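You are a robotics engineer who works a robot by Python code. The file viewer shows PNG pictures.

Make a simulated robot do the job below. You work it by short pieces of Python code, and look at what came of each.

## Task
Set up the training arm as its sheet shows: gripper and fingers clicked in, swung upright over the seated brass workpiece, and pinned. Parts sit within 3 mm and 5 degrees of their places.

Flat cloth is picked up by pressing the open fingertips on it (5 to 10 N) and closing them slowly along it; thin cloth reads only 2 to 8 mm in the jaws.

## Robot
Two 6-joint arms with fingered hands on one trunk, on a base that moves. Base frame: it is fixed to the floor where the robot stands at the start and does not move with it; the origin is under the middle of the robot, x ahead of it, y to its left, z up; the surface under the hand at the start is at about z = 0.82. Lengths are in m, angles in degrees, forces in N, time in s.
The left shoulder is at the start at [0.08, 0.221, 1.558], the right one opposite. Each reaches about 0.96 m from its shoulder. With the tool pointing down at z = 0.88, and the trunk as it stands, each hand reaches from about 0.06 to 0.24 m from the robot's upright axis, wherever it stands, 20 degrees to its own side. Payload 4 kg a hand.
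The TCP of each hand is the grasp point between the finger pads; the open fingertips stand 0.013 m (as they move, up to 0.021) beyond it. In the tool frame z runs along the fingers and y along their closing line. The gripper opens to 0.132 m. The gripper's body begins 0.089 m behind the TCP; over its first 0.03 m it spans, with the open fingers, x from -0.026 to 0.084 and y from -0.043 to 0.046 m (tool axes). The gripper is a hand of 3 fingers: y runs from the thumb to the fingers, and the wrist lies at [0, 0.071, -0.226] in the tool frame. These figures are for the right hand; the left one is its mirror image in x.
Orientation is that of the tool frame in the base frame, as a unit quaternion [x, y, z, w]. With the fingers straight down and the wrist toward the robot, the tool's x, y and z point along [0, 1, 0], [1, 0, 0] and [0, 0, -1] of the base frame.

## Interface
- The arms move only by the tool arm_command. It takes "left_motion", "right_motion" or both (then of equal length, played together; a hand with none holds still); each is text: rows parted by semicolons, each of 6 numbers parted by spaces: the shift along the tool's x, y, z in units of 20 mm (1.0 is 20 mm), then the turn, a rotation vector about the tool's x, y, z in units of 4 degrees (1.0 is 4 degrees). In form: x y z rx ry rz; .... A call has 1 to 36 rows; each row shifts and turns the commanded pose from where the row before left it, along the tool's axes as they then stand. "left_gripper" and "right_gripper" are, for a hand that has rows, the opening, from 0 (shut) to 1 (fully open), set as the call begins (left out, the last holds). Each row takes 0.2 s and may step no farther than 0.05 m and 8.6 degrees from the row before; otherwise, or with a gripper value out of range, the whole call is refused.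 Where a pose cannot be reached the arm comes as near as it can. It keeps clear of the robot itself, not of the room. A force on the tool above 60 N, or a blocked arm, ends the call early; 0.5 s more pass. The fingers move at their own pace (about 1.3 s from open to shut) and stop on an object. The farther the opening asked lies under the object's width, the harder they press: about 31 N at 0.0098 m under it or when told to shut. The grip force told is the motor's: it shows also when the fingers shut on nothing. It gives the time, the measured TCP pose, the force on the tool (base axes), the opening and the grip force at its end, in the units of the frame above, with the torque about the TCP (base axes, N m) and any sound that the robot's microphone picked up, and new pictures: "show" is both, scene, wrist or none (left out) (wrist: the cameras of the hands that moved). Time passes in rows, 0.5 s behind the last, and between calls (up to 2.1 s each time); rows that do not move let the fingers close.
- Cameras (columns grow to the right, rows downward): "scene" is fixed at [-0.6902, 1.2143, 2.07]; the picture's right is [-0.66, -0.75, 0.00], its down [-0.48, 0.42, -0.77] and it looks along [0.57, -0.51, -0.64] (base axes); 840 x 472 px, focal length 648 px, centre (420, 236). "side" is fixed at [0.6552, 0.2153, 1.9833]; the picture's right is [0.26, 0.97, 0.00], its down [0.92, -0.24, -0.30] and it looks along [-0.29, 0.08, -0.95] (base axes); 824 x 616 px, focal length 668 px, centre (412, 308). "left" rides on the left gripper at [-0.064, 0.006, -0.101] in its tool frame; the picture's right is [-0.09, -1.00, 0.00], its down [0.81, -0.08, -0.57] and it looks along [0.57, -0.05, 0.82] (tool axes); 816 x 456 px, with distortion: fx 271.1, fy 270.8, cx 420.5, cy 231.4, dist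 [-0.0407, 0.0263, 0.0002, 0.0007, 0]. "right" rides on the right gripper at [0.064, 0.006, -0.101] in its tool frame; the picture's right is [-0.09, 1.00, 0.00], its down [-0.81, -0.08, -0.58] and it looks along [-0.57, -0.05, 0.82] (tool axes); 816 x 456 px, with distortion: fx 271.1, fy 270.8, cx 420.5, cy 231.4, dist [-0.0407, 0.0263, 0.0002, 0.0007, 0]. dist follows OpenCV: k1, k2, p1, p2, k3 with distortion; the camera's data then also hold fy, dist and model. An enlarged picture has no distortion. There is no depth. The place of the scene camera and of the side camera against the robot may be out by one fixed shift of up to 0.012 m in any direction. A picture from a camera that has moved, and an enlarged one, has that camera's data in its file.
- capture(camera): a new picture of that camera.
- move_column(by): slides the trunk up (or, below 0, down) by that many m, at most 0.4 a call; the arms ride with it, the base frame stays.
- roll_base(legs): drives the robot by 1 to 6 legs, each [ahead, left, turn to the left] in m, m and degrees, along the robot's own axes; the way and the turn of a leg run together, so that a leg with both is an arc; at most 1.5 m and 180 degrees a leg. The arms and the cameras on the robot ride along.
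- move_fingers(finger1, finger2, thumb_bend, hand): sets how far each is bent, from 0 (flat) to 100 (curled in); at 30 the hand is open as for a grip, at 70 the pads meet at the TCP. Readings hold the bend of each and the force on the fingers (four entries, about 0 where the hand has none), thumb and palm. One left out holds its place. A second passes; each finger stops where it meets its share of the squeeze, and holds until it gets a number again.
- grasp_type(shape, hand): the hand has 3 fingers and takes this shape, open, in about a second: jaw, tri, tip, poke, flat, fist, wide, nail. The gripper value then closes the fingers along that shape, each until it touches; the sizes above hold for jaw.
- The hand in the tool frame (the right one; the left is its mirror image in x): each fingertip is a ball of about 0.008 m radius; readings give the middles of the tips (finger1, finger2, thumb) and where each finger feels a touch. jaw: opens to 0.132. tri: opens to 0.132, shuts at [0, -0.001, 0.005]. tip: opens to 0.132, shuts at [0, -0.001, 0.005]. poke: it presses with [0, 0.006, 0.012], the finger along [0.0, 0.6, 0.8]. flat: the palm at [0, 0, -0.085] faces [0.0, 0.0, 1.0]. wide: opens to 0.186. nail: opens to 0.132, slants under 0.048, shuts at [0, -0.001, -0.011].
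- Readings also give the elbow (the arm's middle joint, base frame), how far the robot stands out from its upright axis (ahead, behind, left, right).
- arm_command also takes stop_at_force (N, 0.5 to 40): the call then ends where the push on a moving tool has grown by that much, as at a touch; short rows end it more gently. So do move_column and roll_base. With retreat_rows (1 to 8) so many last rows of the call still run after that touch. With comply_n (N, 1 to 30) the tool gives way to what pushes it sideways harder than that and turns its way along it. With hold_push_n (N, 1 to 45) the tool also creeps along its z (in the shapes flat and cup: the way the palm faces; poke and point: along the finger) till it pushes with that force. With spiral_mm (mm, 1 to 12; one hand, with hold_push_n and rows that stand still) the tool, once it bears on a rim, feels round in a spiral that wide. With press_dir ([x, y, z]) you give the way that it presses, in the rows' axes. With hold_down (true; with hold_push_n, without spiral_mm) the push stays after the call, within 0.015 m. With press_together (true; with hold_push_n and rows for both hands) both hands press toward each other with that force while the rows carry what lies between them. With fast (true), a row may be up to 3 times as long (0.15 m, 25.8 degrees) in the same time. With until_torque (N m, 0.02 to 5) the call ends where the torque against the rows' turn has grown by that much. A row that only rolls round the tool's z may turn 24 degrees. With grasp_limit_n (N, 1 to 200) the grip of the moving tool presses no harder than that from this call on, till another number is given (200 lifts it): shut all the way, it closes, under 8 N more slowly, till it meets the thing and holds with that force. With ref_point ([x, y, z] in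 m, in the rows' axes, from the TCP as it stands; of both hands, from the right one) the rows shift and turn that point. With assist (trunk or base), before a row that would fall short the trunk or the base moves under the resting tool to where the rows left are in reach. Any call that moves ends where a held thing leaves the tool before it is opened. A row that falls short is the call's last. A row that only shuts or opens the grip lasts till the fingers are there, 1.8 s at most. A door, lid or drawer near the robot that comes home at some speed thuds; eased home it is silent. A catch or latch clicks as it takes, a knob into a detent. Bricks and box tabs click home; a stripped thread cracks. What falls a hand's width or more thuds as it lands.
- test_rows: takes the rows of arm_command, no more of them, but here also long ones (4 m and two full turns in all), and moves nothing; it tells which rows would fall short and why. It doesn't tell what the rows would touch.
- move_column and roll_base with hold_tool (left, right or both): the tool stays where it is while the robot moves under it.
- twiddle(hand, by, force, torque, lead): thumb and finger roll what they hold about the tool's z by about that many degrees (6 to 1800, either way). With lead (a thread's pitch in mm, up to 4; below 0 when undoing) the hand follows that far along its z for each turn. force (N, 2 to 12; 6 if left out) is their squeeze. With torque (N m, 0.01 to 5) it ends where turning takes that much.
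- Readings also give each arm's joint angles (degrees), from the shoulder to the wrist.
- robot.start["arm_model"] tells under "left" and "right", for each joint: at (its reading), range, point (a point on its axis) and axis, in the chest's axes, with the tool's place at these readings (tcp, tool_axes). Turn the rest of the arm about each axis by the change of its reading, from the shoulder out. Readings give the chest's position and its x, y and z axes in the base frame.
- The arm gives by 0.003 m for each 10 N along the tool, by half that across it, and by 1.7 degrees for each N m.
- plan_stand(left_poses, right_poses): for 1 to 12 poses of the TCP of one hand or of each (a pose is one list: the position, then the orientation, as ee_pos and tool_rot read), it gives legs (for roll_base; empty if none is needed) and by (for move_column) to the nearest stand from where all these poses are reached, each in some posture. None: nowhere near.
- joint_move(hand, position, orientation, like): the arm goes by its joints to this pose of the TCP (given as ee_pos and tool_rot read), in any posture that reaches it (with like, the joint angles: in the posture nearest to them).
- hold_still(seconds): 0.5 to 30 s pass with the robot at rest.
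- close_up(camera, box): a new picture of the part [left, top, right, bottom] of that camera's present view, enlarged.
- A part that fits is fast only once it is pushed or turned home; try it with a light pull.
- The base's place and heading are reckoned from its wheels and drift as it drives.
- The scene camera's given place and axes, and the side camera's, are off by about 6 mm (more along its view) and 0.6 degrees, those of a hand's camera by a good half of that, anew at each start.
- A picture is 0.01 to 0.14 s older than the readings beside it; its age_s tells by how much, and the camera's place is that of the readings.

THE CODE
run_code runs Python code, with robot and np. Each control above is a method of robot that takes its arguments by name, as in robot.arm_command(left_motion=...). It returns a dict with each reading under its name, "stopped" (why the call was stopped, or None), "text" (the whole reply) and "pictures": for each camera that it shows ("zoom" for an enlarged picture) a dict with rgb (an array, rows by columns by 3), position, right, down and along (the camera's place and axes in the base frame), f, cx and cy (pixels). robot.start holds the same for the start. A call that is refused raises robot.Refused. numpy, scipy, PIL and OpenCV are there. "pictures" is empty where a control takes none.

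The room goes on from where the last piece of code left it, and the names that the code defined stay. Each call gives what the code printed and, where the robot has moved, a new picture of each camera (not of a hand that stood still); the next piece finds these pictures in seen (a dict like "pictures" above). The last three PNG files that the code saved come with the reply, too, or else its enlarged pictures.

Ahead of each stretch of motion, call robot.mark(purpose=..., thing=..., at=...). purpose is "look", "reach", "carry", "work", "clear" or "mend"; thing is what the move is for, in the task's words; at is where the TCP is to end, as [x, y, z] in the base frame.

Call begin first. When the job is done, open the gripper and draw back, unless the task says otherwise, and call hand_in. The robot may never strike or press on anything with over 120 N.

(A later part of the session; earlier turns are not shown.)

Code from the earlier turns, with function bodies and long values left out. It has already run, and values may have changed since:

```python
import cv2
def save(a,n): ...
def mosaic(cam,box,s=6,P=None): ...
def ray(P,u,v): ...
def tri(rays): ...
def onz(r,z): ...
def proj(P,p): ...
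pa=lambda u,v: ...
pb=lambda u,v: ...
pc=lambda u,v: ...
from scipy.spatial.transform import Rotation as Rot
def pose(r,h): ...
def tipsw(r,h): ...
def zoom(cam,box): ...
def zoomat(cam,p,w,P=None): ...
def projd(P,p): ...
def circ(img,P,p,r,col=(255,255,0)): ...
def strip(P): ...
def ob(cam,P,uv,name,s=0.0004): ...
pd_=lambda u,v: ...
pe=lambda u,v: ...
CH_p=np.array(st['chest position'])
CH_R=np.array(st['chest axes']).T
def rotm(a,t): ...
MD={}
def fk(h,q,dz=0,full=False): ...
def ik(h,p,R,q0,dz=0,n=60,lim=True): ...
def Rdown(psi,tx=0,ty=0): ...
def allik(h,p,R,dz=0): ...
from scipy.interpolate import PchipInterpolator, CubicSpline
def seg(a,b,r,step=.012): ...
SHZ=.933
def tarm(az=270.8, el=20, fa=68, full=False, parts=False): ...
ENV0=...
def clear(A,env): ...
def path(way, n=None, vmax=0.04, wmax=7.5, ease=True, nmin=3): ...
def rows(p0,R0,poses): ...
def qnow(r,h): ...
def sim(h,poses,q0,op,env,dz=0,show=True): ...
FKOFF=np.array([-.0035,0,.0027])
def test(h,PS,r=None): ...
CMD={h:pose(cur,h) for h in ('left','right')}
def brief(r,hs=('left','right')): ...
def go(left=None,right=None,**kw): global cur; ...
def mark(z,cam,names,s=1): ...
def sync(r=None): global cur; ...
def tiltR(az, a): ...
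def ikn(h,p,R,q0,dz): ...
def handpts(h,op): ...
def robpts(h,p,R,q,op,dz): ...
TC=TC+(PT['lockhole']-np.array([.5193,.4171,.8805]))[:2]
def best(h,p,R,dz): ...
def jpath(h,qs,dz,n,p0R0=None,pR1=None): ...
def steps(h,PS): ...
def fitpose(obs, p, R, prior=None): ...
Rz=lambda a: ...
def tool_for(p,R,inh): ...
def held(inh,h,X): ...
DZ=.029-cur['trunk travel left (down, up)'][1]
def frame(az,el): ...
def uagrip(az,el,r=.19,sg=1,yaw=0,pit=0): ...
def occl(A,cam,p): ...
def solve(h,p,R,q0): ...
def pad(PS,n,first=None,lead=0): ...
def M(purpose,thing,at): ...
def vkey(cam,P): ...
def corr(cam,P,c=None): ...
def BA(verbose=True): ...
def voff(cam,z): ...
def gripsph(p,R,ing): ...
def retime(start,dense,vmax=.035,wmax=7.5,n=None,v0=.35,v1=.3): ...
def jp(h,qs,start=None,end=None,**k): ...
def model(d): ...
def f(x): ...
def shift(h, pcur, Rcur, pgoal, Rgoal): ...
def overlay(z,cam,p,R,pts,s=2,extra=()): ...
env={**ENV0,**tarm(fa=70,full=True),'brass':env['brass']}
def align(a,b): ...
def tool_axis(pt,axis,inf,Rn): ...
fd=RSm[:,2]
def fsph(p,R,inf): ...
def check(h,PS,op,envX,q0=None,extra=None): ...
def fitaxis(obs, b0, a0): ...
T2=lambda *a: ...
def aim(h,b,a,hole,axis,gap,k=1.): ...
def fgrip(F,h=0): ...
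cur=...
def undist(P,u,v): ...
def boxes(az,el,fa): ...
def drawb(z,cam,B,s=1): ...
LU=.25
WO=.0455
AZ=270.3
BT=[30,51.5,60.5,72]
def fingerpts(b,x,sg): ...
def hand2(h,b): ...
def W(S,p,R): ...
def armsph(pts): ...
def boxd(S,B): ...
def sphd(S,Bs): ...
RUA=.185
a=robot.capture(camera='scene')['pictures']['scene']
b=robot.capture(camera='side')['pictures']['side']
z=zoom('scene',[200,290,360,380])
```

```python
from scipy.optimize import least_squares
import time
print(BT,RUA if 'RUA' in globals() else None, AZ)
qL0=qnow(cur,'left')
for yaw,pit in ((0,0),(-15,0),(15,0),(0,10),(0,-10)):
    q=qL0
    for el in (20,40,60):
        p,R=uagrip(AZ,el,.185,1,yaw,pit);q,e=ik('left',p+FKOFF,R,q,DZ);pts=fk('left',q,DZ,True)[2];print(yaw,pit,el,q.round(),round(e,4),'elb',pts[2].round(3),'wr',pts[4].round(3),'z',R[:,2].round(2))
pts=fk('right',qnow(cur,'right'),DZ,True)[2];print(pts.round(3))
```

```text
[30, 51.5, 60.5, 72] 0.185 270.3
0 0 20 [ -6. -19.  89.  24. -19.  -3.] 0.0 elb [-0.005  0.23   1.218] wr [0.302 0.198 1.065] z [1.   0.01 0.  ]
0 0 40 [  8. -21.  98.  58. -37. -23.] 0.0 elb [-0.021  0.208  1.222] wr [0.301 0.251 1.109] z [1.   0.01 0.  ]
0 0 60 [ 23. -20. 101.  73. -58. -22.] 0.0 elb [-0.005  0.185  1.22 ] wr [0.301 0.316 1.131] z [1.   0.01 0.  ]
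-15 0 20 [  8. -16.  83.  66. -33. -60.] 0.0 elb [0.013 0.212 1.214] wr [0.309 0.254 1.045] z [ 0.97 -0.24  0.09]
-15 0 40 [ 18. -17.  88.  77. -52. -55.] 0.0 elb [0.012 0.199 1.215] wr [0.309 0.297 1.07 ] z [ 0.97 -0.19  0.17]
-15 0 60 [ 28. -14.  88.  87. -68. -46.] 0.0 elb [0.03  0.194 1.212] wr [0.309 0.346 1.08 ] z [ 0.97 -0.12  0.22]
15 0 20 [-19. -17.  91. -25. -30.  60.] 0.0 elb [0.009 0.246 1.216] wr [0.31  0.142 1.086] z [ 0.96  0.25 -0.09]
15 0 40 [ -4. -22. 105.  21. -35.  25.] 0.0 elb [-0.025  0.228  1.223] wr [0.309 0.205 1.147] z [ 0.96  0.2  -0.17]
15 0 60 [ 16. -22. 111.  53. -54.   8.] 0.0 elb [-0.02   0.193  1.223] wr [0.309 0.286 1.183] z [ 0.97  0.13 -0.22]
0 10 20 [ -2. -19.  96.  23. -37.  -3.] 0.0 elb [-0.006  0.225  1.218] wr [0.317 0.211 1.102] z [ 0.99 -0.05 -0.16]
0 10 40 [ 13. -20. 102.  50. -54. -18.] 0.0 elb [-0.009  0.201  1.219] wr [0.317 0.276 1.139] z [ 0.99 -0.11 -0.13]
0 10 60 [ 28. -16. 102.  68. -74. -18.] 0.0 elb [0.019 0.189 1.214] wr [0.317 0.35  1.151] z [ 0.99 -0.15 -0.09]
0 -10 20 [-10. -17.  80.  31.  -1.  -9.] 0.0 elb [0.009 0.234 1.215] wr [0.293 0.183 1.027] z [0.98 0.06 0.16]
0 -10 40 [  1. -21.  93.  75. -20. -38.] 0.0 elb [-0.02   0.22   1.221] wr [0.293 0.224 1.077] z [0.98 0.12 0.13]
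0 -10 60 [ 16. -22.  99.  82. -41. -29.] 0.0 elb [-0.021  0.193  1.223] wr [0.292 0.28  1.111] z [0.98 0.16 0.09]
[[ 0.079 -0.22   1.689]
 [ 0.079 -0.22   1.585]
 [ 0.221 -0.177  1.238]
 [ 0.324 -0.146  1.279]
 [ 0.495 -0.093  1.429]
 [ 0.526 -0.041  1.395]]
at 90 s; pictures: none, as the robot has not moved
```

```python
YAW,PIT=-15,0
pL,RL=uagrip(AZ,60,.185,1,YAW,PIT);qL=solve('left',pL,RL,[28,-14,88,87,-68,-46])
a,t=hand2('left',61.5);LS=np.vstack([W(a,pL,RL),W(t,pL,RL),armsph(fk('left',qL,DZ,True)[2]-FKOFF)])
HS,HT=hand2('right',70);HT=np.array([[.012,.008,.005,.008],[-.012,.008,.005,.008],[0,-.009,.004,.008]])
RP=.125
def cpt(az,el,fa,r=RP,lat=0):
    e,t,w=frame(az,el);f,n,_=frame(az,fa);return np.r_[TC,SHZ]+LU*e+(WO+lat)*w+r*f+(.0178+.008)*n
def crank_pose(R,fa,k,el=60): return cpt(AZ,el,fa)-R@HT[k,:3]
def knot(q,fa,k,B,LSx):
    p,R,pts,_=fk('right',q,DZ,True);p=p-FKOFF
    r1=(p+R@HT[k,:3]-cpt(AZ,60,fa))*1000
    S=W(HS,p,R);A=armsph(pts-FKOFF);Tt=W(np.delete(HT,k,0),p,R)
    d=boxd(S,B).min(0);need=np.where(HS[:,2]>-.012,.0015,np.where(HS[:,2]>-.03,.004,.012))
    dt=boxd(Tt,B).min(0);dl=sphd(np.vstack([S,A]),LSx) if LSx is not None else np.ones(len(S)+len(A))
    rg=MD['right']['rg']
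    lim=np.maximum(0,np.abs(q-rg.mean(1))-((rg[:,1]-rg[:,0])/2-14))
    return np.r_[r1,np.maximum(0,need-d)*1000,np.maximum(0,.0015-dt)*1000,np.maximum(0,.025-dl)*300,lim*.5,max(0,25-abs(q[4]))*.3,max(0,28-q[2])*.3],(d.min(),dt.min(),dl.min()),p,R
FAS=np.linspace(110,-90,11);BB=[boxes(AZ,60,f) for f in FAS]
def optcrank(k,Q0,LSx,ws=.05,wr=.05):
    def res(x):
        Q=x.reshape(-1,6);o=[];Rs=[]
        for q,fa,B in zip(Q,FAS,BB):
            r,_,p,R=knot(q,fa,k,B,LSx);o.append(r);Rs.append(R)
        rr=Rot.from_matrix(Rs);dr=np.degrees((rr[1:]*rr[:-1].inv()).as_rotvec())
        return np.r_[np.concatenate(o),ws*np.diff(Q,axis=0).ravel(),wr*dr.ravel(),.1*np.diff(dr,axis=0).ravel()]
    n=len(FAS);m=len(knot(Q0[0],FAS[0],k,BB[0],LSx)[0]);Sp=np.zeros((n*m+(n-1)*9+(n-2)*3,n*6),bool)
    for i in range(n): Sp[i*m:(i+1)*m,i*6:i*6+6]=1
    o=n*m
    for i in range(n-1): Sp[o+i*6:o+i*6+6,i*6:i*6+12]=1
    o+=(n-1)*6
    for i in range(n-1): Sp[o+i*3:o+i*3+3,i*6:i*6+12]=1
    o+=(n-1)*3
    for i in range(n-2): Sp[o+i*3:o+i*3+3,i*6:i*6+18]=1
    s=least_squares(res,np.ravel(Q0),jac_sparsity=Sp,max_nfev=60,x_scale=10.,diff_step=None)
    return s.x.reshape(-1,6),s.cost
def showc(Q,k,LSx):
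    for q,fa,B in zip(Q,FAS,BB):
        r,c,p,R=knot(q,fa,k,B,LSx);f,n,w=frame(AZ,fa);print(int(fa),q.round().astype(int),'err',np.abs(r[:3]).max().round(1),'cl',(np.array(c)*1000).round(1),'z',R[:,2].round(2),'n_t',(R.T@n).round(2))
def initc(k,roll0,roll1,tilt):
    Q=[];q=None
    for fa,ro in zip(FAS,np.linspace(roll0,roll1,len(FAS))):
        f,n,w=frame(AZ,fa);f2,n2,_=frame(AZ,ro);R=np.array([n2,f2,w]).T;R=align(w,np.cos(np.radians(tilt))*w-np.sin(np.radians(tilt))*n)@R
        p=crank_pose(R,fa,k)
        if q is None:
            c=[x for x in allik('right',p+FKOFF,R,DZ) if x[4]<0];q=c[0] if c else np.array([10,30,60,0,-40,0.])
        q,e=ik('right',p+FKOFF,R,q,DZ);Q.append(q)
    return np.array(Q)
t0=time.time();OUT={}
for k,r0,r1 in ((1,110,-40),(2,200,90),(0,-70,-200)):
    Q0=initc(k,r0,r1,20);Q,c=optcrank(k,Q0,LS);OUT[k,r0]=Q;print(k,r0,r1,c,time.time()-t0);showc(Q,k,LS)
```

```text
1 110 -40 21608.96390844766 41.617637157440186
110 [ -64   59   27  -46 -104   45] err 1.2 cl [ 4.3  8.  92.9] z [ 0.94 -0.2  -0.28] n_t [ 0.92  0.38 -0.09]
90 [ -29   53   65 -146 -224  161] err 44.3 cl [-13.4 -10.8 202.9] z [-0.17  0.72 -0.67] n_t [0.31 0.61 0.73]
70 [ -23   65   29 -146 -235  129] err 22.0 cl [-14.9  -8.3 189.7] z [-0.42  0.79 -0.45] n_t [0.22 0.78 0.59]
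50 [-45  19 108  -5 -98  30] err 1.1 cl [  2.1   4.2 141.9] z [ 0.87  0.31 -0.39] n_t [ 0.84  0.54 -0.02]
30 [ -45   21  104   -6 -106   41] err 1.1 cl [  1.1   1.1 141.5] z [ 0.85  0.11 -0.52] n_t [ 0.62  0.68 -0.4 ]
10 [ -27   50   55 -164 -215  170] err 4.7 cl [ 12.9   8.8 166.7] z [-0.19  0.32 -0.93] n_t [ 0.49  0.16 -0.86]
-10 [ -26   48   51 -165 -220  168] err 5.3 cl [ 14.2  11.7 144.5] z [-0.21  0.33 -0.92] n_t [ 0.26 -0.06 -0.96]
-30 [ -27   45   49 -165 -227  168] err 5.5 cl [ 14.5   7.6 117.8] z [-0.15  0.35 -0.93] n_t [-0.05 -0.21 -0.98]
-50 [ -28   44   47 -166 -236  169] err 6.2 cl [ 9.9  3.3 87.9] z [-0.08  0.37 -0.93] n_t [-0.34 -0.33 -0.88]
-70 [ -31   42   45 -165 -246  168] err 7.9 cl [ 3.2  1.4 58.7] z [-0.01  0.43 -0.9 ] n_t [-0.55 -0.43 -0.71]
-90 [ -29   40   44 -156 -256  159] err 11.8 cl [ 5.6  6.5 36.1] z [-0.    0.65 -0.76] n_t [-0.58 -0.49 -0.65]
2 200 90 6806.773924125283 59.87965154647827
110 [ -65   56   27  -68 -107   17] err 5.4 cl [-2.6 11.8 81.8] z [ 0.98 -0.06 -0.2 ] n_t [0.58 0.82 0.  ]
90 [ -63   44   27 -116 -107   -8] err 6.0 cl [-2.8 13.6 17.9] z [0.99 0.03 0.17] n_t [-0.56  0.83  0.02]
70 [ -29   51  -13  -33 -233  174] err 23.2 cl [ -5.9  -8.  117.6] z [0.39 0.77 0.51] n_t [-0.45 -0.06  0.89]
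50 [ -27   45   -5  -39 -236  142] err 21.3 cl [ -8.5  -9.6 131. ] z [0.52 0.57 0.64] n_t [-0.28 -0.46  0.84]
30 [-56  36  68 -53 -84 144] err 3.6 cl [  8.3  -2.4 115.3] z [ 0.51 -0.81 -0.28] n_t [ 0.74  0.18 -0.65]
10 [-48  54  38 -36 -94 159] err 1.9 cl [  2.8   6.2 111.5] z [ 0.03 -0.89 -0.46] n_t [ 0.49  0.63 -0.61]
-10 [-41  34  77 -15 -88 157] err 0.0 cl [  3.2   2.4 130.8] z [ 0.09 -0.52 -0.85] n_t [ 0.45  0.49 -0.75]
-30 [-21  14  92  38 -55 164] err 0.8 cl [ 10.1   0.6 128.6] z [ 0.    0.5  -0.87] n_t [ 0.01  0.   -1.  ]
-50 [-35  -1  83 -55 -24  -3] err 4.9 cl [ 4.2 -4.9 84.6] z [ 0.65  0.76 -0.01] n_t [-0.81 -0.07 -0.58]
-70 [-44   5  76 -33 -38  29] err 2.6 cl [ 4.6 -0.7 39.2] z [ 0.88  0.47 -0.  ] n_t [-0.88  0.16 -0.44]
-90 [-45  10  60 -43 -17  50] err 2.9 cl [ 4.  -1.5 18.7] z [0.85 0.5  0.15] n_t [-0.86  0.09 -0.5 ]
0 -70 -200 8286.142659624675 98.85537123680115
110 [-65  48  27  56  78  96] err 0.2 cl [ 2.  11.  56.5] z [ 0.96 -0.25 -0.16] n_t [-0.98  0.1  -0.18]
90 [-64  48  30  60  92 105] err 0.0 cl [ 3.7 10.4 82. ] z [ 0.92 -0.35 -0.18] n_t [-0.93  0.1  -0.35]
70 [-62  44  41  65 101 113] err 0.0 cl [ 4.5 10.6 97.7] z [ 0.9  -0.39 -0.21] n_t [-0.89  0.07 -0.44]
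50 [-60  33  61  71 102 123] err 0.0 cl [ 3.5 11.4 81.7] z [ 0.93 -0.3  -0.23] n_t [-0.92  0.03 -0.38]
30 [-58  25  72  78 102 140] err 0.1 cl [ 2.  12.5 61.2] z [ 0.96 -0.2  -0.2 ] n_t [-0.96 -0.01 -0.27]
10 [-56  19  78  89 101 150] err 0.6 cl [ 1.7 14.6 59.7] z [ 0.96 -0.12 -0.25] n_t [-0.96 -0.12 -0.27]
-10 [-53  17  82 101  98 152] err 0.9 cl [ 1.6 16.9 68.2] z [ 0.92 -0.05 -0.39] n_t [-0.88 -0.31 -0.37]
-30 [-49  23  78 122 107 153] err 0.1 cl [ 1.7 16.5 86.4] z [ 0.75 -0.05 -0.66] n_t [-0.72 -0.43 -0.54]
-50 [-35  44  49  -2 235   4] err 6.3 cl [11.1 21.6 95. ] z [ 0.16  0.   -0.99] n_t [-0.71 -0.31 -0.64]
-70 [-31  42  46  12 245  -3] err 8.2 cl [ 9.2 25.  81.2] z [ 0.08  0.31 -0.95] n_t [-0.69 -0.37 -0.62]
-90 [-33  40  46   7 258 -19] err 10.6 cl [ 5.7 25.3 51.3] z [ 0.14  0.46 -0.88] n_t [-0.61 -0.64 -0.46]
at 90 s; pictures: none, as the robot has not moved
```

```python
def vfk(h,Q,dz):
    m=MD[h];N=len(Q);R=np.tile(CH_R,(N,1,1));t=np.tile(CH_p+[0,0,dz],(N,1));pts=[];axs=[]
    for i in range(6):
        pts.append(R@m['pt'][i]+t);axs.append(R@m['ax'][i])
        a=np.array(m['ax'][i],float);a/=np.linalg.norm(a);K=np.array([[0,-a[2],a[1]],[a[2],0,-a[0]],[-a[1],a[0],0]]);th=np.radians(Q[:,i]-m['at'][i])[:,None,None]
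        Ri=np.eye(3)+np.sin(th)*K+(1-np.cos(th))*(K@K)
        t=t+np.einsum('nij,nj->ni',R,m['pt'][i]-Ri@m['pt'][i]);R=R@Ri
    return R@m['tcp']+t-FKOFF,R@m['R'],np.stack(pts,1)-FKOFF,np.stack(axs,1)
def vsolve(h,Q,loc,tg,dz,n=8):
    Q=Q.copy();rg=MD[h]['rg']
    for it in range(n):
        p,R,pts,axs=vfk(h,Q,dz);c=p+R@loc;e=tg-c
        J=np.cross(axs[:,:3],c[:,None]-pts[:,:3]).transpose(0,2,1)
        dq=np.degrees(np.linalg.solve(J.transpose(0,2,1)@J+1e-5*np.eye(3),np.einsum('nji,nj->ni',J,e)[...,None])[...,0]);dq*=np.minimum(1,25/np.abs(dq).max(1))[:,None]
        Q[:,:3]=np.clip(Q[:,:3]+dq,rg[:3,0]+[5,5,15],rg[:3,1]-5)
    p,R,pts,axs=vfk(h,Q,dz);return Q,np.linalg.norm(tg-p-R@loc,axis=1),p,R,pts
G4,G5,G6=np.arange(-150,151,10.),np.arange(-100,101,10.),np.arange(-160,161,10.)
GG=np.stack(np.meshgrid(G4,G5,G6,indexing='ij'),-1);SH=GG.shape[:3];GQ=np.c_[np.tile([-35,20,80.],(np.prod(SH),1)),GG.reshape(-1,3)]
def tipsb(b): y=.074-.00165*(b-30);return np.array([[.012,y,.005,.008],[-.012,y,.005,.008],[0,-y-.001,.004,.008]])
def vboxd(X,r,B):
    o=np.full(X.shape[:2],1.,np.float32)
    for c,R,h in B.values():
        d=np.abs((X-c.astype(np.float32))@R.astype(np.float32))-np.float32(h);o=np.minimum(o,np.sqrt((np.maximum(d,0)**2).sum(-1))+np.minimum(d.max(-1),0))
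    return o-r
def grid(b,k,dz,LSx,fa_free=-100):
    S,_=hand2('right',b);T=tipsb(b);SS=np.vstack([S,np.delete(T,k,0)]);need=np.where(SS[:,2]>0,-.0005,np.where(SS[:,2]>-.012,.001,np.where(SS[:,2]>-.03,.004,.012)))
    Q=GQ;out=[]
    for i,(fa,B) in enumerate(zip(FAS,BB)):
        Q,e,p,R,pts=vsolve('right',Q,T[k,:3],cpt(AZ,60,fa),dz,9 if i==0 else 5);ok=np.where((e<1e-3)&(R[:,0,2]>-.3)&(R[:,2,2]<.4))[0]
        X=(np.einsum('nij,mj->nmi',R[ok],SS[:,:3])+p[ok,None]).astype(np.float32);c1=(vboxd(X,SS[:,3],B)-need).min(1);g=c1>-.001;ok=ok[g];X=X[g];c1=c1[g]
        cost=np.full(len(Q),1e9)
        if len(ok):
            A=np.concatenate([X[:,::2],pts[ok,2,None]+np.linspace(0,1,8)[None,:,None]*(pts[ok,4]-pts[ok,2])[:,None]],1);rA=np.r_[SS[::2,3],np.full(8,.047)]
            dl=(np.linalg.norm(A[:,:,None]-LSx[None,None,::2,:3],axis=-1)-rA[None,:,None]-LSx[None,None,::2,3]).min((1,2)) if fa>fa_free else np.ones(len(ok))
            cost[ok]=np.where(dl>.008,0,1e9)+np.maximum(0,.03-dl)*600+np.maximum(0,.002-c1)*2000+np.maximum(0,45-Q[ok,2])*.4+np.maximum(0,20-np.abs(Q[ok,4]))*.6+np.maximum(0,np.abs(Q[ok,4])-85)*.3
        out.append((Q.copy(),cost,R.copy()))
    return out
def dp(out,m=3):
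    idx=np.arange(np.prod(SH)).reshape(SH);C=out[0][1].copy();back=[]
    for i in range(1,len(out)):
        Qa,_,Ra=out[i-1];Qb,cb,Rb=out[i];ia=np.where(C<1e8)[0];ib=np.where(cb<1e8)[0]
        if not len(ia) or not len(ib): return None,i
        D=((Qb[ib,None].astype(np.float32)-Qa[None,ia].astype(np.float32))**2).sum(-1)*.012
        tr=Rb[ib].reshape(-1,9)@Ra[ia].reshape(-1,9).T;D=D+np.degrees(np.arccos(np.clip((tr-1)/2,-1,1)))**2*.02+C[ia]
        j=D.argmin(1);C=np.full(len(cb),1e9);C[ib]=D.min(1)+cb[ib];bk=np.zeros(len(cb),int);bk[ib]=ia[j];back.append(bk)
    j=C.argmin();c=C[j];js=[j]
    for bk in back[::-1]: js.append(bk[js[-1]])
    js=js[::-1];return [(o[0][j],o[2][j],o[1][j]) for o,j in zip(out,js)],c
print((MD['right']['R'].T@MD['right']['ax'][5]).round(3))
t0=time.time();RES={}
for b,k in ((70,1),(50,1),(50,0),(50,2)):
    o=grid(b,k,DZ,LS);r,c=dp(o);RES[b,k]=r;print('b',b,'k',k,'cost',c,[int((x[1]<1e8).sum()) for x in o],round(time.time()-t0))
    if r:
        for fa,(q,R,cc) in zip(FAS,r): print('  ',int(fa),q.round().astype(int),'z',R[:,2].round(2),'y',R[:,1].round(2),'n_t',(R.T@frame(AZ,fa)[1]).round(2),round(cc,1))
```

```text
[ 0.    -0.643  0.766]
code75:15: RuntimeWarning: divide by zero encountered in divide
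  dq=np.degrees(np.linalg.solve(J.transpose(0,2,1)@J+1e-5*np.eye(3),np.einsum('nji,nj->ni',J,e)[...,None])[...,0]);dq*=np.minimum(1,25/np.abs(dq).max(1))[:,None]
b 70 k 1 cost 162.2292497914137 [2, 38, 137, 241, 410, 837, 1596, 3202, 4004, 3745, 3085] 33
   110 [-64  48  23 -80 -80  80] z [ 0.92 -0.01  0.39] y [-0.34  0.49  0.81] n_t [ 0.97  0.19 -0.15] 16.3
   90 [-64  42  43 -70 -80  90] z [ 0.91 -0.26  0.33] y [-0.31  0.13  0.94] n_t [ 0.95  0.13 -0.27] 1.0
   70 [-62  37  59 -60 -80 100] z [ 0.87 -0.46  0.16] y [-0.29 -0.22  0.93] n_t [ 0.92  0.11 -0.38] 0.0
   50 [-59  33  72 -50 -80 110] z [ 0.82 -0.57 -0.07] y [-0.29 -0.51  0.81] n_t [ 0.86  0.13 -0.49] 0.0
   30 [-55  29  80 -40 -80 120] z [ 0.73 -0.61 -0.31] y [-0.32 -0.7   0.64] n_t [ 0.79  0.21 -0.58] 0.0
   10 [-50  21  92 -30 -70 130] z [ 0.71 -0.49 -0.51] y [-0.35 -0.87  0.35] n_t [ 0.79  0.19 -0.59] 0.0
   -10 [-45  16  96 -20 -60 140] z [ 0.65 -0.33 -0.68] y [-0.39 -0.92  0.08] n_t [ 0.76  0.24 -0.61] 0.0
   -30 [-40  13  95 -10 -50 150] z [ 0.56 -0.15 -0.81] y [-0.46 -0.87 -0.16] n_t [ 0.72  0.3  -0.63] 0.0
   -50 [-37  12  90   0 -40 160] z [ 0.45  0.06 -0.89] y [-0.57 -0.75 -0.34] n_t [ 0.7   0.36 -0.62] 0.0
   -70 [-33  14  81  20 -30 160] z [ 0.31  0.33 -0.89] y [-0.66 -0.6  -0.45] n_t [ 0.68  0.41 -0.61] 0.0
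   -90 [-32  16  70  40 -20 160] z [ 0.2   0.56 -0.8 ] y [-0.79 -0.39 -0.47] n_t [ 0.74  0.38 -0.56] 0.0
b 50 k 1 cost 153.41939168302517 [19, 82, 181, 339, 643, 1341, 2673, 4542, 5553, 4368, 3010] 69
   110 [ -64   38   48  -80 -100   20] z [1.   0.02 0.03] y [-0.03  0.96  0.28] n_t [0.6  0.8  0.01] 8.7
   90 [ -62   31   67  -70 -100   20] z [ 1.   -0.   -0.03] y [0.02 0.85 0.52] n_t [ 0.52  0.85 -0.01] 7.7
   70 [ -59   24   81  -60 -100   20] z [ 0.99  0.   -0.11] y [0.07 0.73 0.68] n_t [ 0.4   0.92 -0.04] 5.7
   50 [ -56   19   92  -50 -100   20] z [ 0.98  0.02 -0.2 ] y [0.14 0.61 0.78] n_t [ 0.23  0.97 -0.12] 4.5
   30 [-51  10 100 -40 -90  20] z [ 0.97  0.14 -0.21] y [0.12 0.48 0.87] n_t [ 0.04  0.99 -0.11] 1.5
   10 [-44   4 105 -20 -80  20] z [ 0.92  0.29 -0.27] y [0.21 0.22 0.95] n_t [ 0.02  0.98 -0.22] 0.0
   -10 [-36   0 103   0 -70  10] z [ 0.84  0.46 -0.29] y [0.3  0.05 0.95] n_t [-0.06  0.93 -0.37] 0.0
   -30 [-29   1  97  20 -70   0] z [ 0.72  0.6  -0.34] y [ 0.48 -0.07  0.88] n_t [-0.11  0.8  -0.6 ] 0.0
   -50 [-25   5  85  40 -70 -10] z [ 0.6   0.74 -0.32] y [ 0.64 -0.2   0.74] n_t [-0.12  0.63 -0.76] 0.0
   -70 [-24  11  67  60 -70 -20] z [ 0.5   0.83 -0.23] y [ 0.77 -0.32  0.55] n_t [-0.15  0.49 -0.86] 0.7
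   -90 [-27  20  46  80 -70 -30] z [ 0.47  0.88 -0.11] y [ 0.85 -0.41  0.31] n_t [-0.24  0.42 -0.88] 5.4
b 50 k 0 cost 78.7668591858154 [37, 110, 233, 439, 690, 1185, 2190, 3686, 5106, 5071, 3687] 105
   110 [-64  38  54  70  90 130] z [ 0.98 -0.02 -0.19] y [-0.13  0.64 -0.75] n_t [-0.5   0.86  0.04] 6.1
   90 [-61  34  70  80  90 120] z [ 0.95 -0.04 -0.32] y [-0.19  0.74 -0.65] n_t [-0.67  0.74 -0.05] 5.2
   70 [-59  29  80  80  80 100] z [ 0.92 -0.09 -0.39] y [-0.29  0.52 -0.8 ] n_t [-0.95  0.21 -0.22] 4.8
   50 [-55  23  92  90  80 100] z [ 0.88 -0.02 -0.48] y [-0.35  0.64 -0.68] n_t [-0.94  0.06 -0.33] 0.8
   30 [-51  18  98 100  80 100] z [ 0.82  0.04 -0.57] y [-0.42  0.72 -0.56] n_t [-0.87 -0.12 -0.47] 0.0
   10 [-46  15 100 110  80 100] z [ 0.75  0.1  -0.66] y [-0.48  0.77 -0.43] n_t [-0.72 -0.29 -0.63] 0.0
   -10 [-46  13  96 110  80 110] z [ 0.75  0.1  -0.65] y [-0.43  0.82 -0.37] n_t [-0.55 -0.51 -0.66] 0.0
   -30 [-43  12  93 120  80 120] z [ 0.7   0.2  -0.69] y [-0.41  0.9  -0.15] n_t [-0.42 -0.58 -0.7 ] 0.0
   -50 [-40  10  89 130  70 130] z [ 0.66  0.38 -0.65] y [-0.44  0.89  0.08] n_t [-0.31 -0.63 -0.71] 0.0
   -70 [-38  12  81 140  60 130] z [ 0.56  0.54 -0.63] y [-0.52  0.82  0.24] n_t [-0.08 -0.69 -0.72] 0.0
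   -90 [-39  14  72 140  50 140] z [ 0.56  0.64 -0.53] y [-0.55  0.76  0.35] n_t [ 0.09 -0.77 -0.64] 0.1
b 50 k 2 cost 36.27003156919655 [717, 973, 1321, 1815, 2494, 3019, 4304, 5982, 7856, 7485, 4799] 154
   110 [-66  35  55  80  60  40] z [ 0.86 -0.44 -0.25] y [-0.5  -0.69 -0.52] n_t [-0.82 -0.46 -0.33] 0.0
   90 [-64  29  66  80  60  40] z [ 0.86 -0.44 -0.25] y [-0.5  -0.62 -0.6 ] n_t [-0.64 -0.62 -0.45] 0.0
   70 [-62  23  75  80  60  40] z [ 0.85 -0.46 -0.25] y [-0.5  -0.58 -0.64] n_t [-0.38 -0.76 -0.52] 0.0
   50 [-60  17  82  80  60  50] z [ 0.85 -0.4  -0.33] y [-0.5  -0.45 -0.74] n_t [-0.23 -0.82 -0.52] 0.0
   30 [-58  12  85  80  60  60] z [ 0.85 -0.35 -0.39] y [-0.5  -0.34 -0.8 ] n_t [-0.04 -0.86 -0.51] 0.0
   10 [-56   9  85  80  60  70] z [ 0.85 -0.3  -0.44] y [-0.52 -0.24 -0.82] n_t [ 0.19 -0.85 -0.49] 0.0
   -10 [-55   8  82  80  60  80] z [ 0.83 -0.24 -0.5 ] y [-0.54 -0.16 -0.82] n_t [ 0.43 -0.78 -0.45] 0.0
   -30 [-55   8  76  80  60  90] z [ 0.81 -0.17 -0.55] y [-0.57 -0.09 -0.81] n_t [ 0.64 -0.66 -0.39] 0.0
   -50 [-53   7  74  80  50 100] z [ 0.79  0.02 -0.62] y [-0.61 -0.09 -0.78] n_t [ 0.8  -0.44 -0.41] 0.0
   -70 [-51   7  72  80  40 110] z [ 0.71  0.21 -0.67] y [-0.67 -0.07 -0.74] n_t [ 0.89 -0.19 -0.42] 0.0
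   -90 [-49   9  68  80  30 120] z [ 0.6   0.39 -0.69] y [-0.74 -0.05 -0.67] n_t [ 0.92  0.05 -0.39] 0.8
at 90 s; pictures: none, as the robot has not moved
```

```python
def fork(az,r,beta,sg,yaw=0,el=60):
    e,t,w=frame(az,el);u,Z,_=frame(az,0);z=-np.cos(np.radians(beta))*u-np.sin(np.radians(beta))*Z;y=sg*w
    R=Rz(yaw)@np.array([np.cross(y,z),y,z]).T
    return np.r_[TC,SHZ]+LU*e+(WO if r>0 else .019)*w-r*Z-.0045*R[:,2],R
print(np.round(Rz(10),3))
for r,betas in ((.125,(15,30,45)),(0,(30,60,90))):
  for sg in (1,-1):
    for beta in betas:
        p,R=fork(AZ,r,beta,sg);S=allik('right',p+FKOFF,R,DZ)
        if not S: print(r,sg,beta,'none')
        for q in S:
            o=[]
            for az in np.linspace(AZ,191.5,17):
                p,R=fork(az,r,beta,sg);q,e=ik('right',p+FKOFF,R,q,DZ);o.append(np.r_[q,e*1000])
            o=np.array(o);print(r,sg,beta,o[0,:6].round().astype(int),o[8,:6].round().astype(int),o[-1,:6].round().astype(int),'maxerr',o[:,6].max().round(1),'min|q5|',np.abs(o[:,4]).min().round())
```

```text
[[ 0.985 -0.174  0.   ]
 [ 0.174  0.985  0.   ]
 [ 0.     0.     1.   ]]
0.125 1 15 none
0.125 1 30 none
0.125 1 45 none
0.125 -1 15 [-27  23  44 -65  24 -41] [ -56    3   71   91   45 -172] [ -79   46    2  111   95 -145] maxerr 42.2 min|q5| 5.0
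0.125 -1 15 [-27  23  44 115 -24 139] [-56   3  72  91  45 172] [-79  35  24 109  99 172] maxerr 177.2 min|q5| 5.0
0.125 -1 30 [ -30   20   59   52  -19 -167] [-56   4  80 -65 -50 -32] [-76  32  39 -62 -99   5] maxerr 0.0 min|q5| 15.0
0.125 -1 30 [ -30   20   59 -128   19   13] [ -50    0  102 -164   55  125] [ -76    5  121 -164  115  133] maxerr 635.6 min|q5| 15.0
0.125 -1 45 [ -33   22   65   12  -30 -137] [-55   9  82 -51 -61 -55] [ -73   32   48  -53 -102  -12] maxerr 0.0 min|q5| 30.0
0 1 30 [ -24   37   53   66 -108   12] [-39   5 100  56 -66  50] [-70  10  94 -21 -39 133] maxerr 0.0 min|q5| 38.0
0 1 30 [ -24   37   53 -114  108 -168] [ -39    5  100 -124   66 -130] [ -71    9  102 -164   46  -49] maxerr 233.2 min|q5| 38.0
0 1 60 none
0 1 90 none
0 -1 30 [ -31   14   88   23  -38 -134] [-59   4 101 -55 -64 -52] [ -77   31   63  -67 -110  -16] maxerr 0.0 min|q5| 37.0
0 -1 30 [ -31   14   88 -157   38   46] [ -54    0  123 -164   71  110] [ -77    3  142 -164  115  114] maxerr 690.8 min|q5| 37.0
0 -1 60 [ -39   24   88   -7  -64 -130] [-58  20  95 -43 -90 -82] [ -70   39   63  -49 -115  -38] maxerr 24.9 min|q5| 64.0
0 -1 90 [ -48   38   70  -29  -80 -134] [ -57   39   68  -42 -107  -97] [ -62   56   37  -29 -115  -49] maxerr 47.1 min|q5| 80.0
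0 -1 90 [-48  38  70 151  80  46] [-57  39  68 138 107  83] [-62  56  37 151 115 131] maxerr 47.2 min|q5| 80.0
at 90 s; pictures: none, as the robot has not moved
```

```python
for dz in (DZ,DZ-.06,DZ-.12):
  for r in (.06,.09,.125):
    o=[]
    for beta in (10,25):
      for yaw in (0,-12,-24):
        p,R=fork(AZ,r,beta,1,yaw);q,e=ik('right',p+FKOFF,R,[-25,30,45,75,-85,-10],dz);o.append('b%d y%d %s'%(beta,yaw,(q[[2,4]].round().astype(int).tolist() if e<1e-3 else '-')))
    print(round(dz,3),r,o)
for q3 in (2,10,20,30,45,60):
    pts=fk('right',[0,30,q3,0,-40,0],DZ,True)[2];print(q3,np.linalg.norm(pts[4]-pts[1]).round(3))
print(robot.test_rows(right_motion='0 0 0 0 0 0')['text'])
```

```text
0.026 0.06 ['b10 y0 -', 'b10 y-12 [13, -92]', 'b10 y-24 [48, -81]', 'b25 y0 -', 'b25 y-12 [43, -93]', 'b25 y-24 [59, -82]']
0.026 0.09 ['b10 y0 -', 'b10 y-12 -', 'b10 y-24 [35, -80]', 'b25 y0 -', 'b25 y-12 [30, -90]', 'b25 y-24 [52, -81]']
0.026 0.125 ['b10 y0 -', 'b10 y-12 -', 'b10 y-24 -', 'b25 y0 -', 'b25 y-12 -', 'b25 y-24 [39, -78]']
-0.034 0.06 ['b10 y0 -', 'b10 y-12 [49, -96]', 'b10 y-24 [64, -82]', 'b25 y0 [39, -106]', 'b25 y-12 [59, -97]', 'b25 y-24 [72, -86]']
-0.034 0.09 ['b10 y0 -', 'b10 y-12 [38, -94]', 'b10 y-24 [57, -82]', 'b25 y0 [25, -103]', 'b25 y-12 [52, -96]', 'b25 y-24 [66, -84]']
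-0.034 0.125 ['b10 y0 -', 'b10 y-12 -', 'b10 y-24 [46, -81]', 'b25 y0 -', 'b25 y-12 [41, -93]', 'b25 y-24 [58, -82]']
-0.094 0.06 ['b10 y0 [43, -109]', 'b10 y-12 [63, -97]', 'b10 y-24 [76, -84]', 'b25 y0 [53, -111]', 'b25 y-12 [69, -101]', 'b25 y-24 [81, -89]']
-0.094 0.09 ['b10 y0 [32, -107]', 'b10 y-12 [56, -96]', 'b10 y-24 [70, -83]', 'b25 y0 [47, -109]', 'b25 y-12 [64, -99]', 'b25 y-24 [76, -88]']
-0.094 0.125 ['b10 y0 -', 'b10 y-12 [47, -95]', 'b10 y-24 [63, -82]', 'b25 y0 [37, -106]', 'b25 y-12 [58, -97]', 'b25 y-24 [71, -86]']
2 0.718
10 0.721
20 0.719
30 0.712
45 0.692
60 0.659
every row is in reach
right fingertips at the last pose, as now bent (base frame): [[0.552, 0.011, 1.225], [0.55, 0.046, 1.243], [0.559, 0.037, 1.244]]
at 90 s; pictures: scene, side
```

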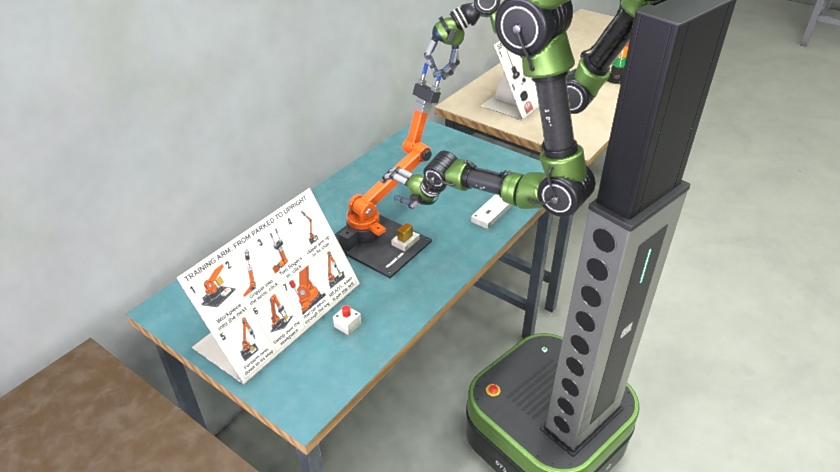

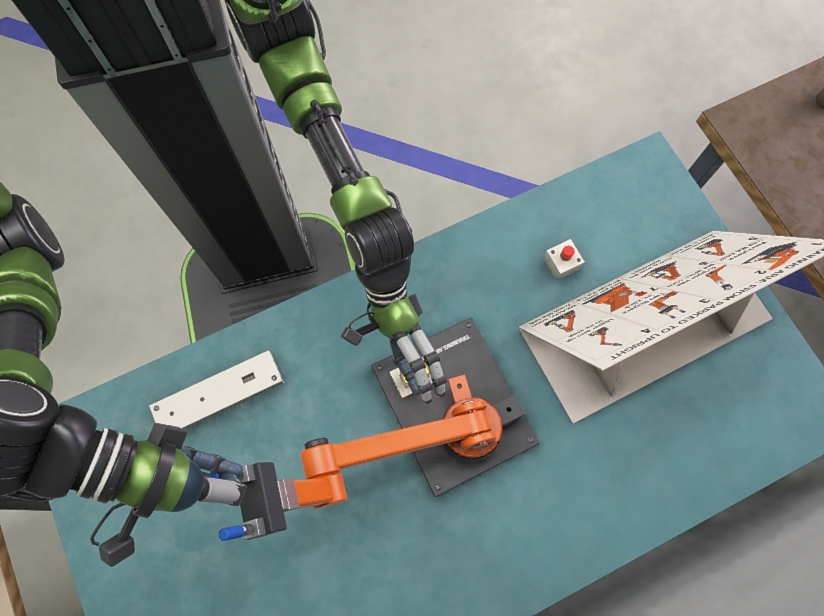

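```python
RB=.086;BR=54
HS,_=hand2('right',BR);HT=tipsb(BR)
def crank(fa,a,el=60,az=None,gap=0,r=None):
    az=AZ if az is None else az;e,t,w=frame(az,el);f,n,_=frame(az,fa)
    R=np.array([-f,n,w]).T@Rot.from_euler('YXZ',a,degrees=True).as_matrix()
    T=HT[:2,:3]@R.T;c=T.mean(0);h=(T@n).min()-c@n
    return np.r_[TC,SHZ]+LU*e+WO*w+(r or RB)*f+(.013+.008+gap-h)*n-c,R
def evalc(fa,a,q0,left=True,gap=0):
    p,R=crank(fa,a,gap=gap);q,e=ik('right',p+FKOFF,R,q0,DZ);B=boxes(AZ,60,fa);S=W(HS,p,R);A=armsph(fk('right',q,DZ,True)[2]-FKOFF);th=W(HT[2:],p,R)
    d=boxd(S,B).min(0);return q,e,d[HS[:,2]>-.012].min(),d[HS[:,2]<=-.012].min(),boxd(th,B).min(),sphd(np.vstack([S,A,th]),LS).min()
for fa,q0 in ((112,[-64,38,48,-80,-100,20]),(60,[-58,22,86,-55,-100,20]),(10,[-44,4,105,-20,-80,20]),(-35,[-29,1,97,20,-70,0]),(-90,[-27,20,46,80,-70,-30])):
    o=[]
    for rho in (-30,-15,0,15,30):
        for tau in ((-20,-10,0,10) if fa>30 else (0,15,30,45) if fa>-50 else (45,60,75)):
            for ro in (-20,0,20):
                q,e,d1,d2,d3,dl=evalc(fa,[rho,tau,ro],q0)
                if e<1e-3 and d1>-.0008 and d2>.002 and d3>.003 and (dl>.012 or fa<-50): o.append((max(0,abs(q[4])-85)+max(0,55-q[2])*.7+abs(ro)*.3+max(0,.03-dl)*(1000 if fa>-50 else 0),rho,tau,ro,q.round().astype(int).tolist(),np.round(np.array([d1,d2,d3,dl])*1000).tolist()))
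    o.sort();print(fa,len(o))
    for x in o[:8]: print('   ',round(x[0],1),x[1:])
```

```text
112 17
    0.0 (0, -20, 0, [-59, 23, 71, -97, -77, -23], [-0.0, 2.0, 25.0, 48.0])
    5.0 (0, -10, 0, [-62, 29, 58, -101, -90, -17], [2.0, 5.0, 27.0, 40.0])
    6.0 (15, -20, -20, [-60, 27, 72, -93, -76, -49], [-0.0, 3.0, 16.0, 82.0])
    6.0 (30, -20, -20, [-59, 32, 72, -80, -84, -61], [-0.0, 3.0, 21.0, 88.0])
    6.3 (0, -10, -20, [-62, 29, 56, -113, -85, -30], [2.0, 4.0, 14.0, 30.0])
    8.4 (15, -10, -20, [-62, 32, 61, -99, -87, -45], [2.0, 6.0, 15.0, 75.0])
    10.1 (15, -10, 0, [-62, 33, 61, -89, -95, -31], [2.0, 2.0, 27.0, 53.0])
    13.8 (30, -10, -20, [-61, 38, 60, -88, -93, -57], [2.0, 7.0, 17.0, 87.0])
60 27
    0.0 (0, -20, 0, [-55, 13, 81, -78, -73, 21], [-0.0, 2.0, 25.0, 54.0])
    0.0 (15, -10, 0, [-55, 15, 91, -61, -84, 0], [2.0, 2.0, 27.0, 55.0])
    0.4 (0, -10, 0, [-57, 17, 79, -75, -85, 19], [2.0, 5.0, 27.0, 45.0])
    6.0 (0, -10, 20, [-57, 17, 81, -63, -80, 31], [2.0, 4.0, 19.0, 32.0])
    6.0 (15, -20, -20, [-52, 11, 91, -74, -70, -8], [-0.0, 3.0, 16.0, 88.0])
    6.0 (15, -10, -20, [-55, 15, 89, -74, -83, -12], [2.0, 6.0, 15.0, 75.0])
    6.0 (30, -20, -20, [-48, 11, 99, -55, -69, -28], [-0.0, 3.0, 21.0, 104.0])
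    6.0 (30, -10, -20, [-51, 15, 97, -58, -83, -30], [2.0, 7.0, 17.0, 97.0])
10 31
    0.0 (0, 0, 0, [-54, 11, 85, -46, -73, 54], [4.0, 8.0, 28.0, 31.0])
    0.0 (15, 0, 0, [-48, 5, 94, -33, -64, 34], [4.0, 5.0, 28.0, 43.0])
    0.0 (15, 15, 0, [-48, 10, 98, -24, -84, 27], [7.0, 10.0, 25.0, 51.0])
    0.0 (30, 0, 0, [-40, 2, 100, -15, -58, 9], [4.0, 3.0, 28.0, 71.0])
    0.0 (30, 15, 0, [-41, 7, 103, -13, -82, 7], [7.0, 9.0, 25.0, 78.0])
    3.6 (0, 15, 0, [-53, 15, 90, -33, -89, 46], [7.0, 13.0, 25.0, 38.0])
    6.0 (0, 0, -20, [-55, 13, 83, -55, -83, 41], [4.0, 8.0, 15.0, 39.0])
    6.0 (0, 0, 20, [-53, 10, 87, -38, -62, 65], [4.0, 8.0, 19.0, 38.0])
-35 38
    0.0 (-15, 45, 0, [-38, 13, 94, 23, -82, 56], [11.0, 20.0, 28.0, 32.0])
    0.0 (0, 30, 0, [-41, 6, 94, 12, -62, 45], [9.0, 17.0, 25.0, 32.0])
    0.0 (0, 45, 0, [-35, 10, 95, 25, -80, 37], [11.0, 19.0, 30.0, 42.0])
    0.0 (15, 0, 0, [-46, 5, 74, -34, -17, 75], [4.0, 5.0, 28.0, 31.0])
    0.0 (15, 15, 0, [-42, 2, 87, 8, -35, 34], [7.0, 10.0, 25.0, 40.0])
    0.0 (15, 30, 0, [-36, 3, 93, 21, -57, 22], [9.0, 15.0, 24.0, 45.0])
    0.0 (15, 45, 0, [-31, 8, 95, 28, -79, 18], [11.0, 18.0, 27.0, 53.0])
    0.0 (30, 0, 0, [-39, 5, 69, 73, -7, -43], [4.0, 3.0, 28.0, 49.0])
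-90 14
    6.0 (-30, 60, -20, [-25, 18, 57, 86, -77, 1], [11.0, 20.0, 9.0, -14.0])
    6.0 (-15, 45, -20, [-32, 11, 67, 82, -53, -5], [10.0, 14.0, 8.0, -16.0])
    6.0 (0, 45, -20, [-33, 12, 58, 90, -49, -30], [10.0, 19.0, 14.0, 3.0])
    6.4 (-15, 60, -20, [-26, 18, 54, 84, -73, -16], [11.0, 21.0, 17.0, -12.0])
    8.5 (0, 60, 0, [-26, 21, 43, 97, -76, -27], [11.0, 21.0, 10.0, -19.0])
    10.4 (0, 60, -20, [-26, 19, 49, 84, -69, -35], [11.0, 21.0, 25.0, 7.0])
    12.7 (15, 45, 0, [-33, 20, 37, 113, -60, -54], [8.0, 12.0, 4.0, -2.0])
    13.3 (15, 45, -20, [-33, 17, 45, 102, -48, -60], [10.0, 18.0, 14.0, 27.0])
at 90 s; pictures: none, as the robot has not moved
```

```python
CK=np.array([[125,3,-10,0],[110,5,-10,0],[60,12,-8,0],[10,15,8,0],[-35,11,30,-3],[-90,0,50,-18],[-105,-3,52,-20]],float)[::-1]
ca=PchipInterpolator(CK[:,0],CK[:,1:])
q=[-62,30,60,-97,-91,-22]
for fa in np.linspace(112,-92,13):
    q,e,d1,d2,d3,dl=evalc(fa,ca(fa),q);print(int(fa),q.round().astype(int),round(e*1000,1),np.round(np.array([d1,d2,d3,dl])*1000))
p0,R0=CMD['right'];print(p0,pose(cur,'right')[0],R0.round(2))
Bn=boxes(AZ,20,68.7)
for b in (54,57):
    S,T=hand2('right',b);S=np.vstack([S,T])
    for d in (0,.01,.02,.03,.04): print(b,d,dict(zip(list(Bn)[-6:-1],(boxd(W(S,p0+d*fd,R0),Bn).min(1)[-6:-1]*1000).round(1).tolist())))
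z=zoomat('side',p0,110);save(drawb(z,'side',Bn,1),'a.png');z=zoomat('scene',p0,110);save(drawb(z,'scene',Bn,1),'b.png')
z=zoomat('left',np.r_[TC,SHZ]+.185*frame(AZ,20)[0],500);save(drawb(z,'left',Bn,1),'c.png')
```

```text
112 [-62  30  60 -97 -91 -22] 0.0 [ 2.  5. 27. 47.]
95 [-61  26  71 -86 -91 -15] 0.0 [ 2.  4. 27. 48.]
78 [-58  21  81 -75 -90  -6] 0.0 [ 2.  4. 27. 49.]
61 [-56  16  88 -64 -87   3] 0.0 [ 2.  4. 27. 49.]
44 [-54  12  92 -53 -83  14] 0.0 [ 3.  4. 28. 47.]
27 [-51  10  95 -41 -80  23] 0.0 [ 4.  6. 28. 45.]
10 [-48   7  97 -28 -75  30] 0.0 [ 6.  8. 27. 46.]
-7 [-45   5  98 -13 -69  33] 0.0 [ 7. 11. 25. 49.]
-24 [-41   4  96   4 -64  32] 0.0 [ 8. 15. 24. 56.]
-41 [-36   4  92  23 -57  24] 0.0 [ 9. 17. 23. 39.]
-58 [-33   5  84  45 -54  10] 0.0 [10. 19. 23. 22.]
-75 [-31   8  72  67 -53 -10] 0.0 [11. 20. 24.  9.]
-92 [-31  15  53  92 -58 -34] 0.0 [11. 20. 13.  0.]
[0.5622 0.041  1.2447] [0.5614 0.0432 1.2442] [[ 0.81 -0.58  0.1 ]
 [-0.58 -0.73  0.36]
 [-0.14 -0.35 -0.93]]
54 0 {'body': 37.2, 'b1': 43.6, 'b2': 23.6, 'f1': 34.0, 'f2': 4.2}
54 0.01 {'body': 47.0, 'b1': 51.0, 'b2': 33.2, 'f1': 34.2, 'f2': 4.1}
54 0.02 {'body': 56.8, 'b1': 59.0, 'b2': 43.0, 'f1': 34.8, 'f2': 4.1}
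54 0.03 {'body': 66.7, 'b1': 67.6, 'b2': 52.8, 'f1': 37.5, 'f2': 8.3}
54 0.04 {'body': 76.6, 'b1': 76.4, 'b2': 62.7, 'f1': 42.1, 'f2': 16.2}
57 0 {'body': 36.9, 'b1': 42.2, 'b2': 23.2, 'f1': 32.4, 'f2': 1.2}
57 0.01 {'body': 46.8, 'b1': 49.7, 'b2': 33.0, 'f1': 32.6, 'f2': 1.2}
57 0.02 {'body': 56.7, 'b1': 57.9, 'b2': 42.8, 'f1': 33.1, 'f2': 1.2}
57 0.03 {'body': 66.7, 'b1': 66.5, 'b2': 52.8, 'f1': 35.8, 'f2': 6.6}
57 0.04 {'body': 76.6, 'b1': 75.4, 'b2': 62.7, 'f1': 40.5, 'f2': 15.2}
at 90 s; pictures: a.png, b.png, c.png
```

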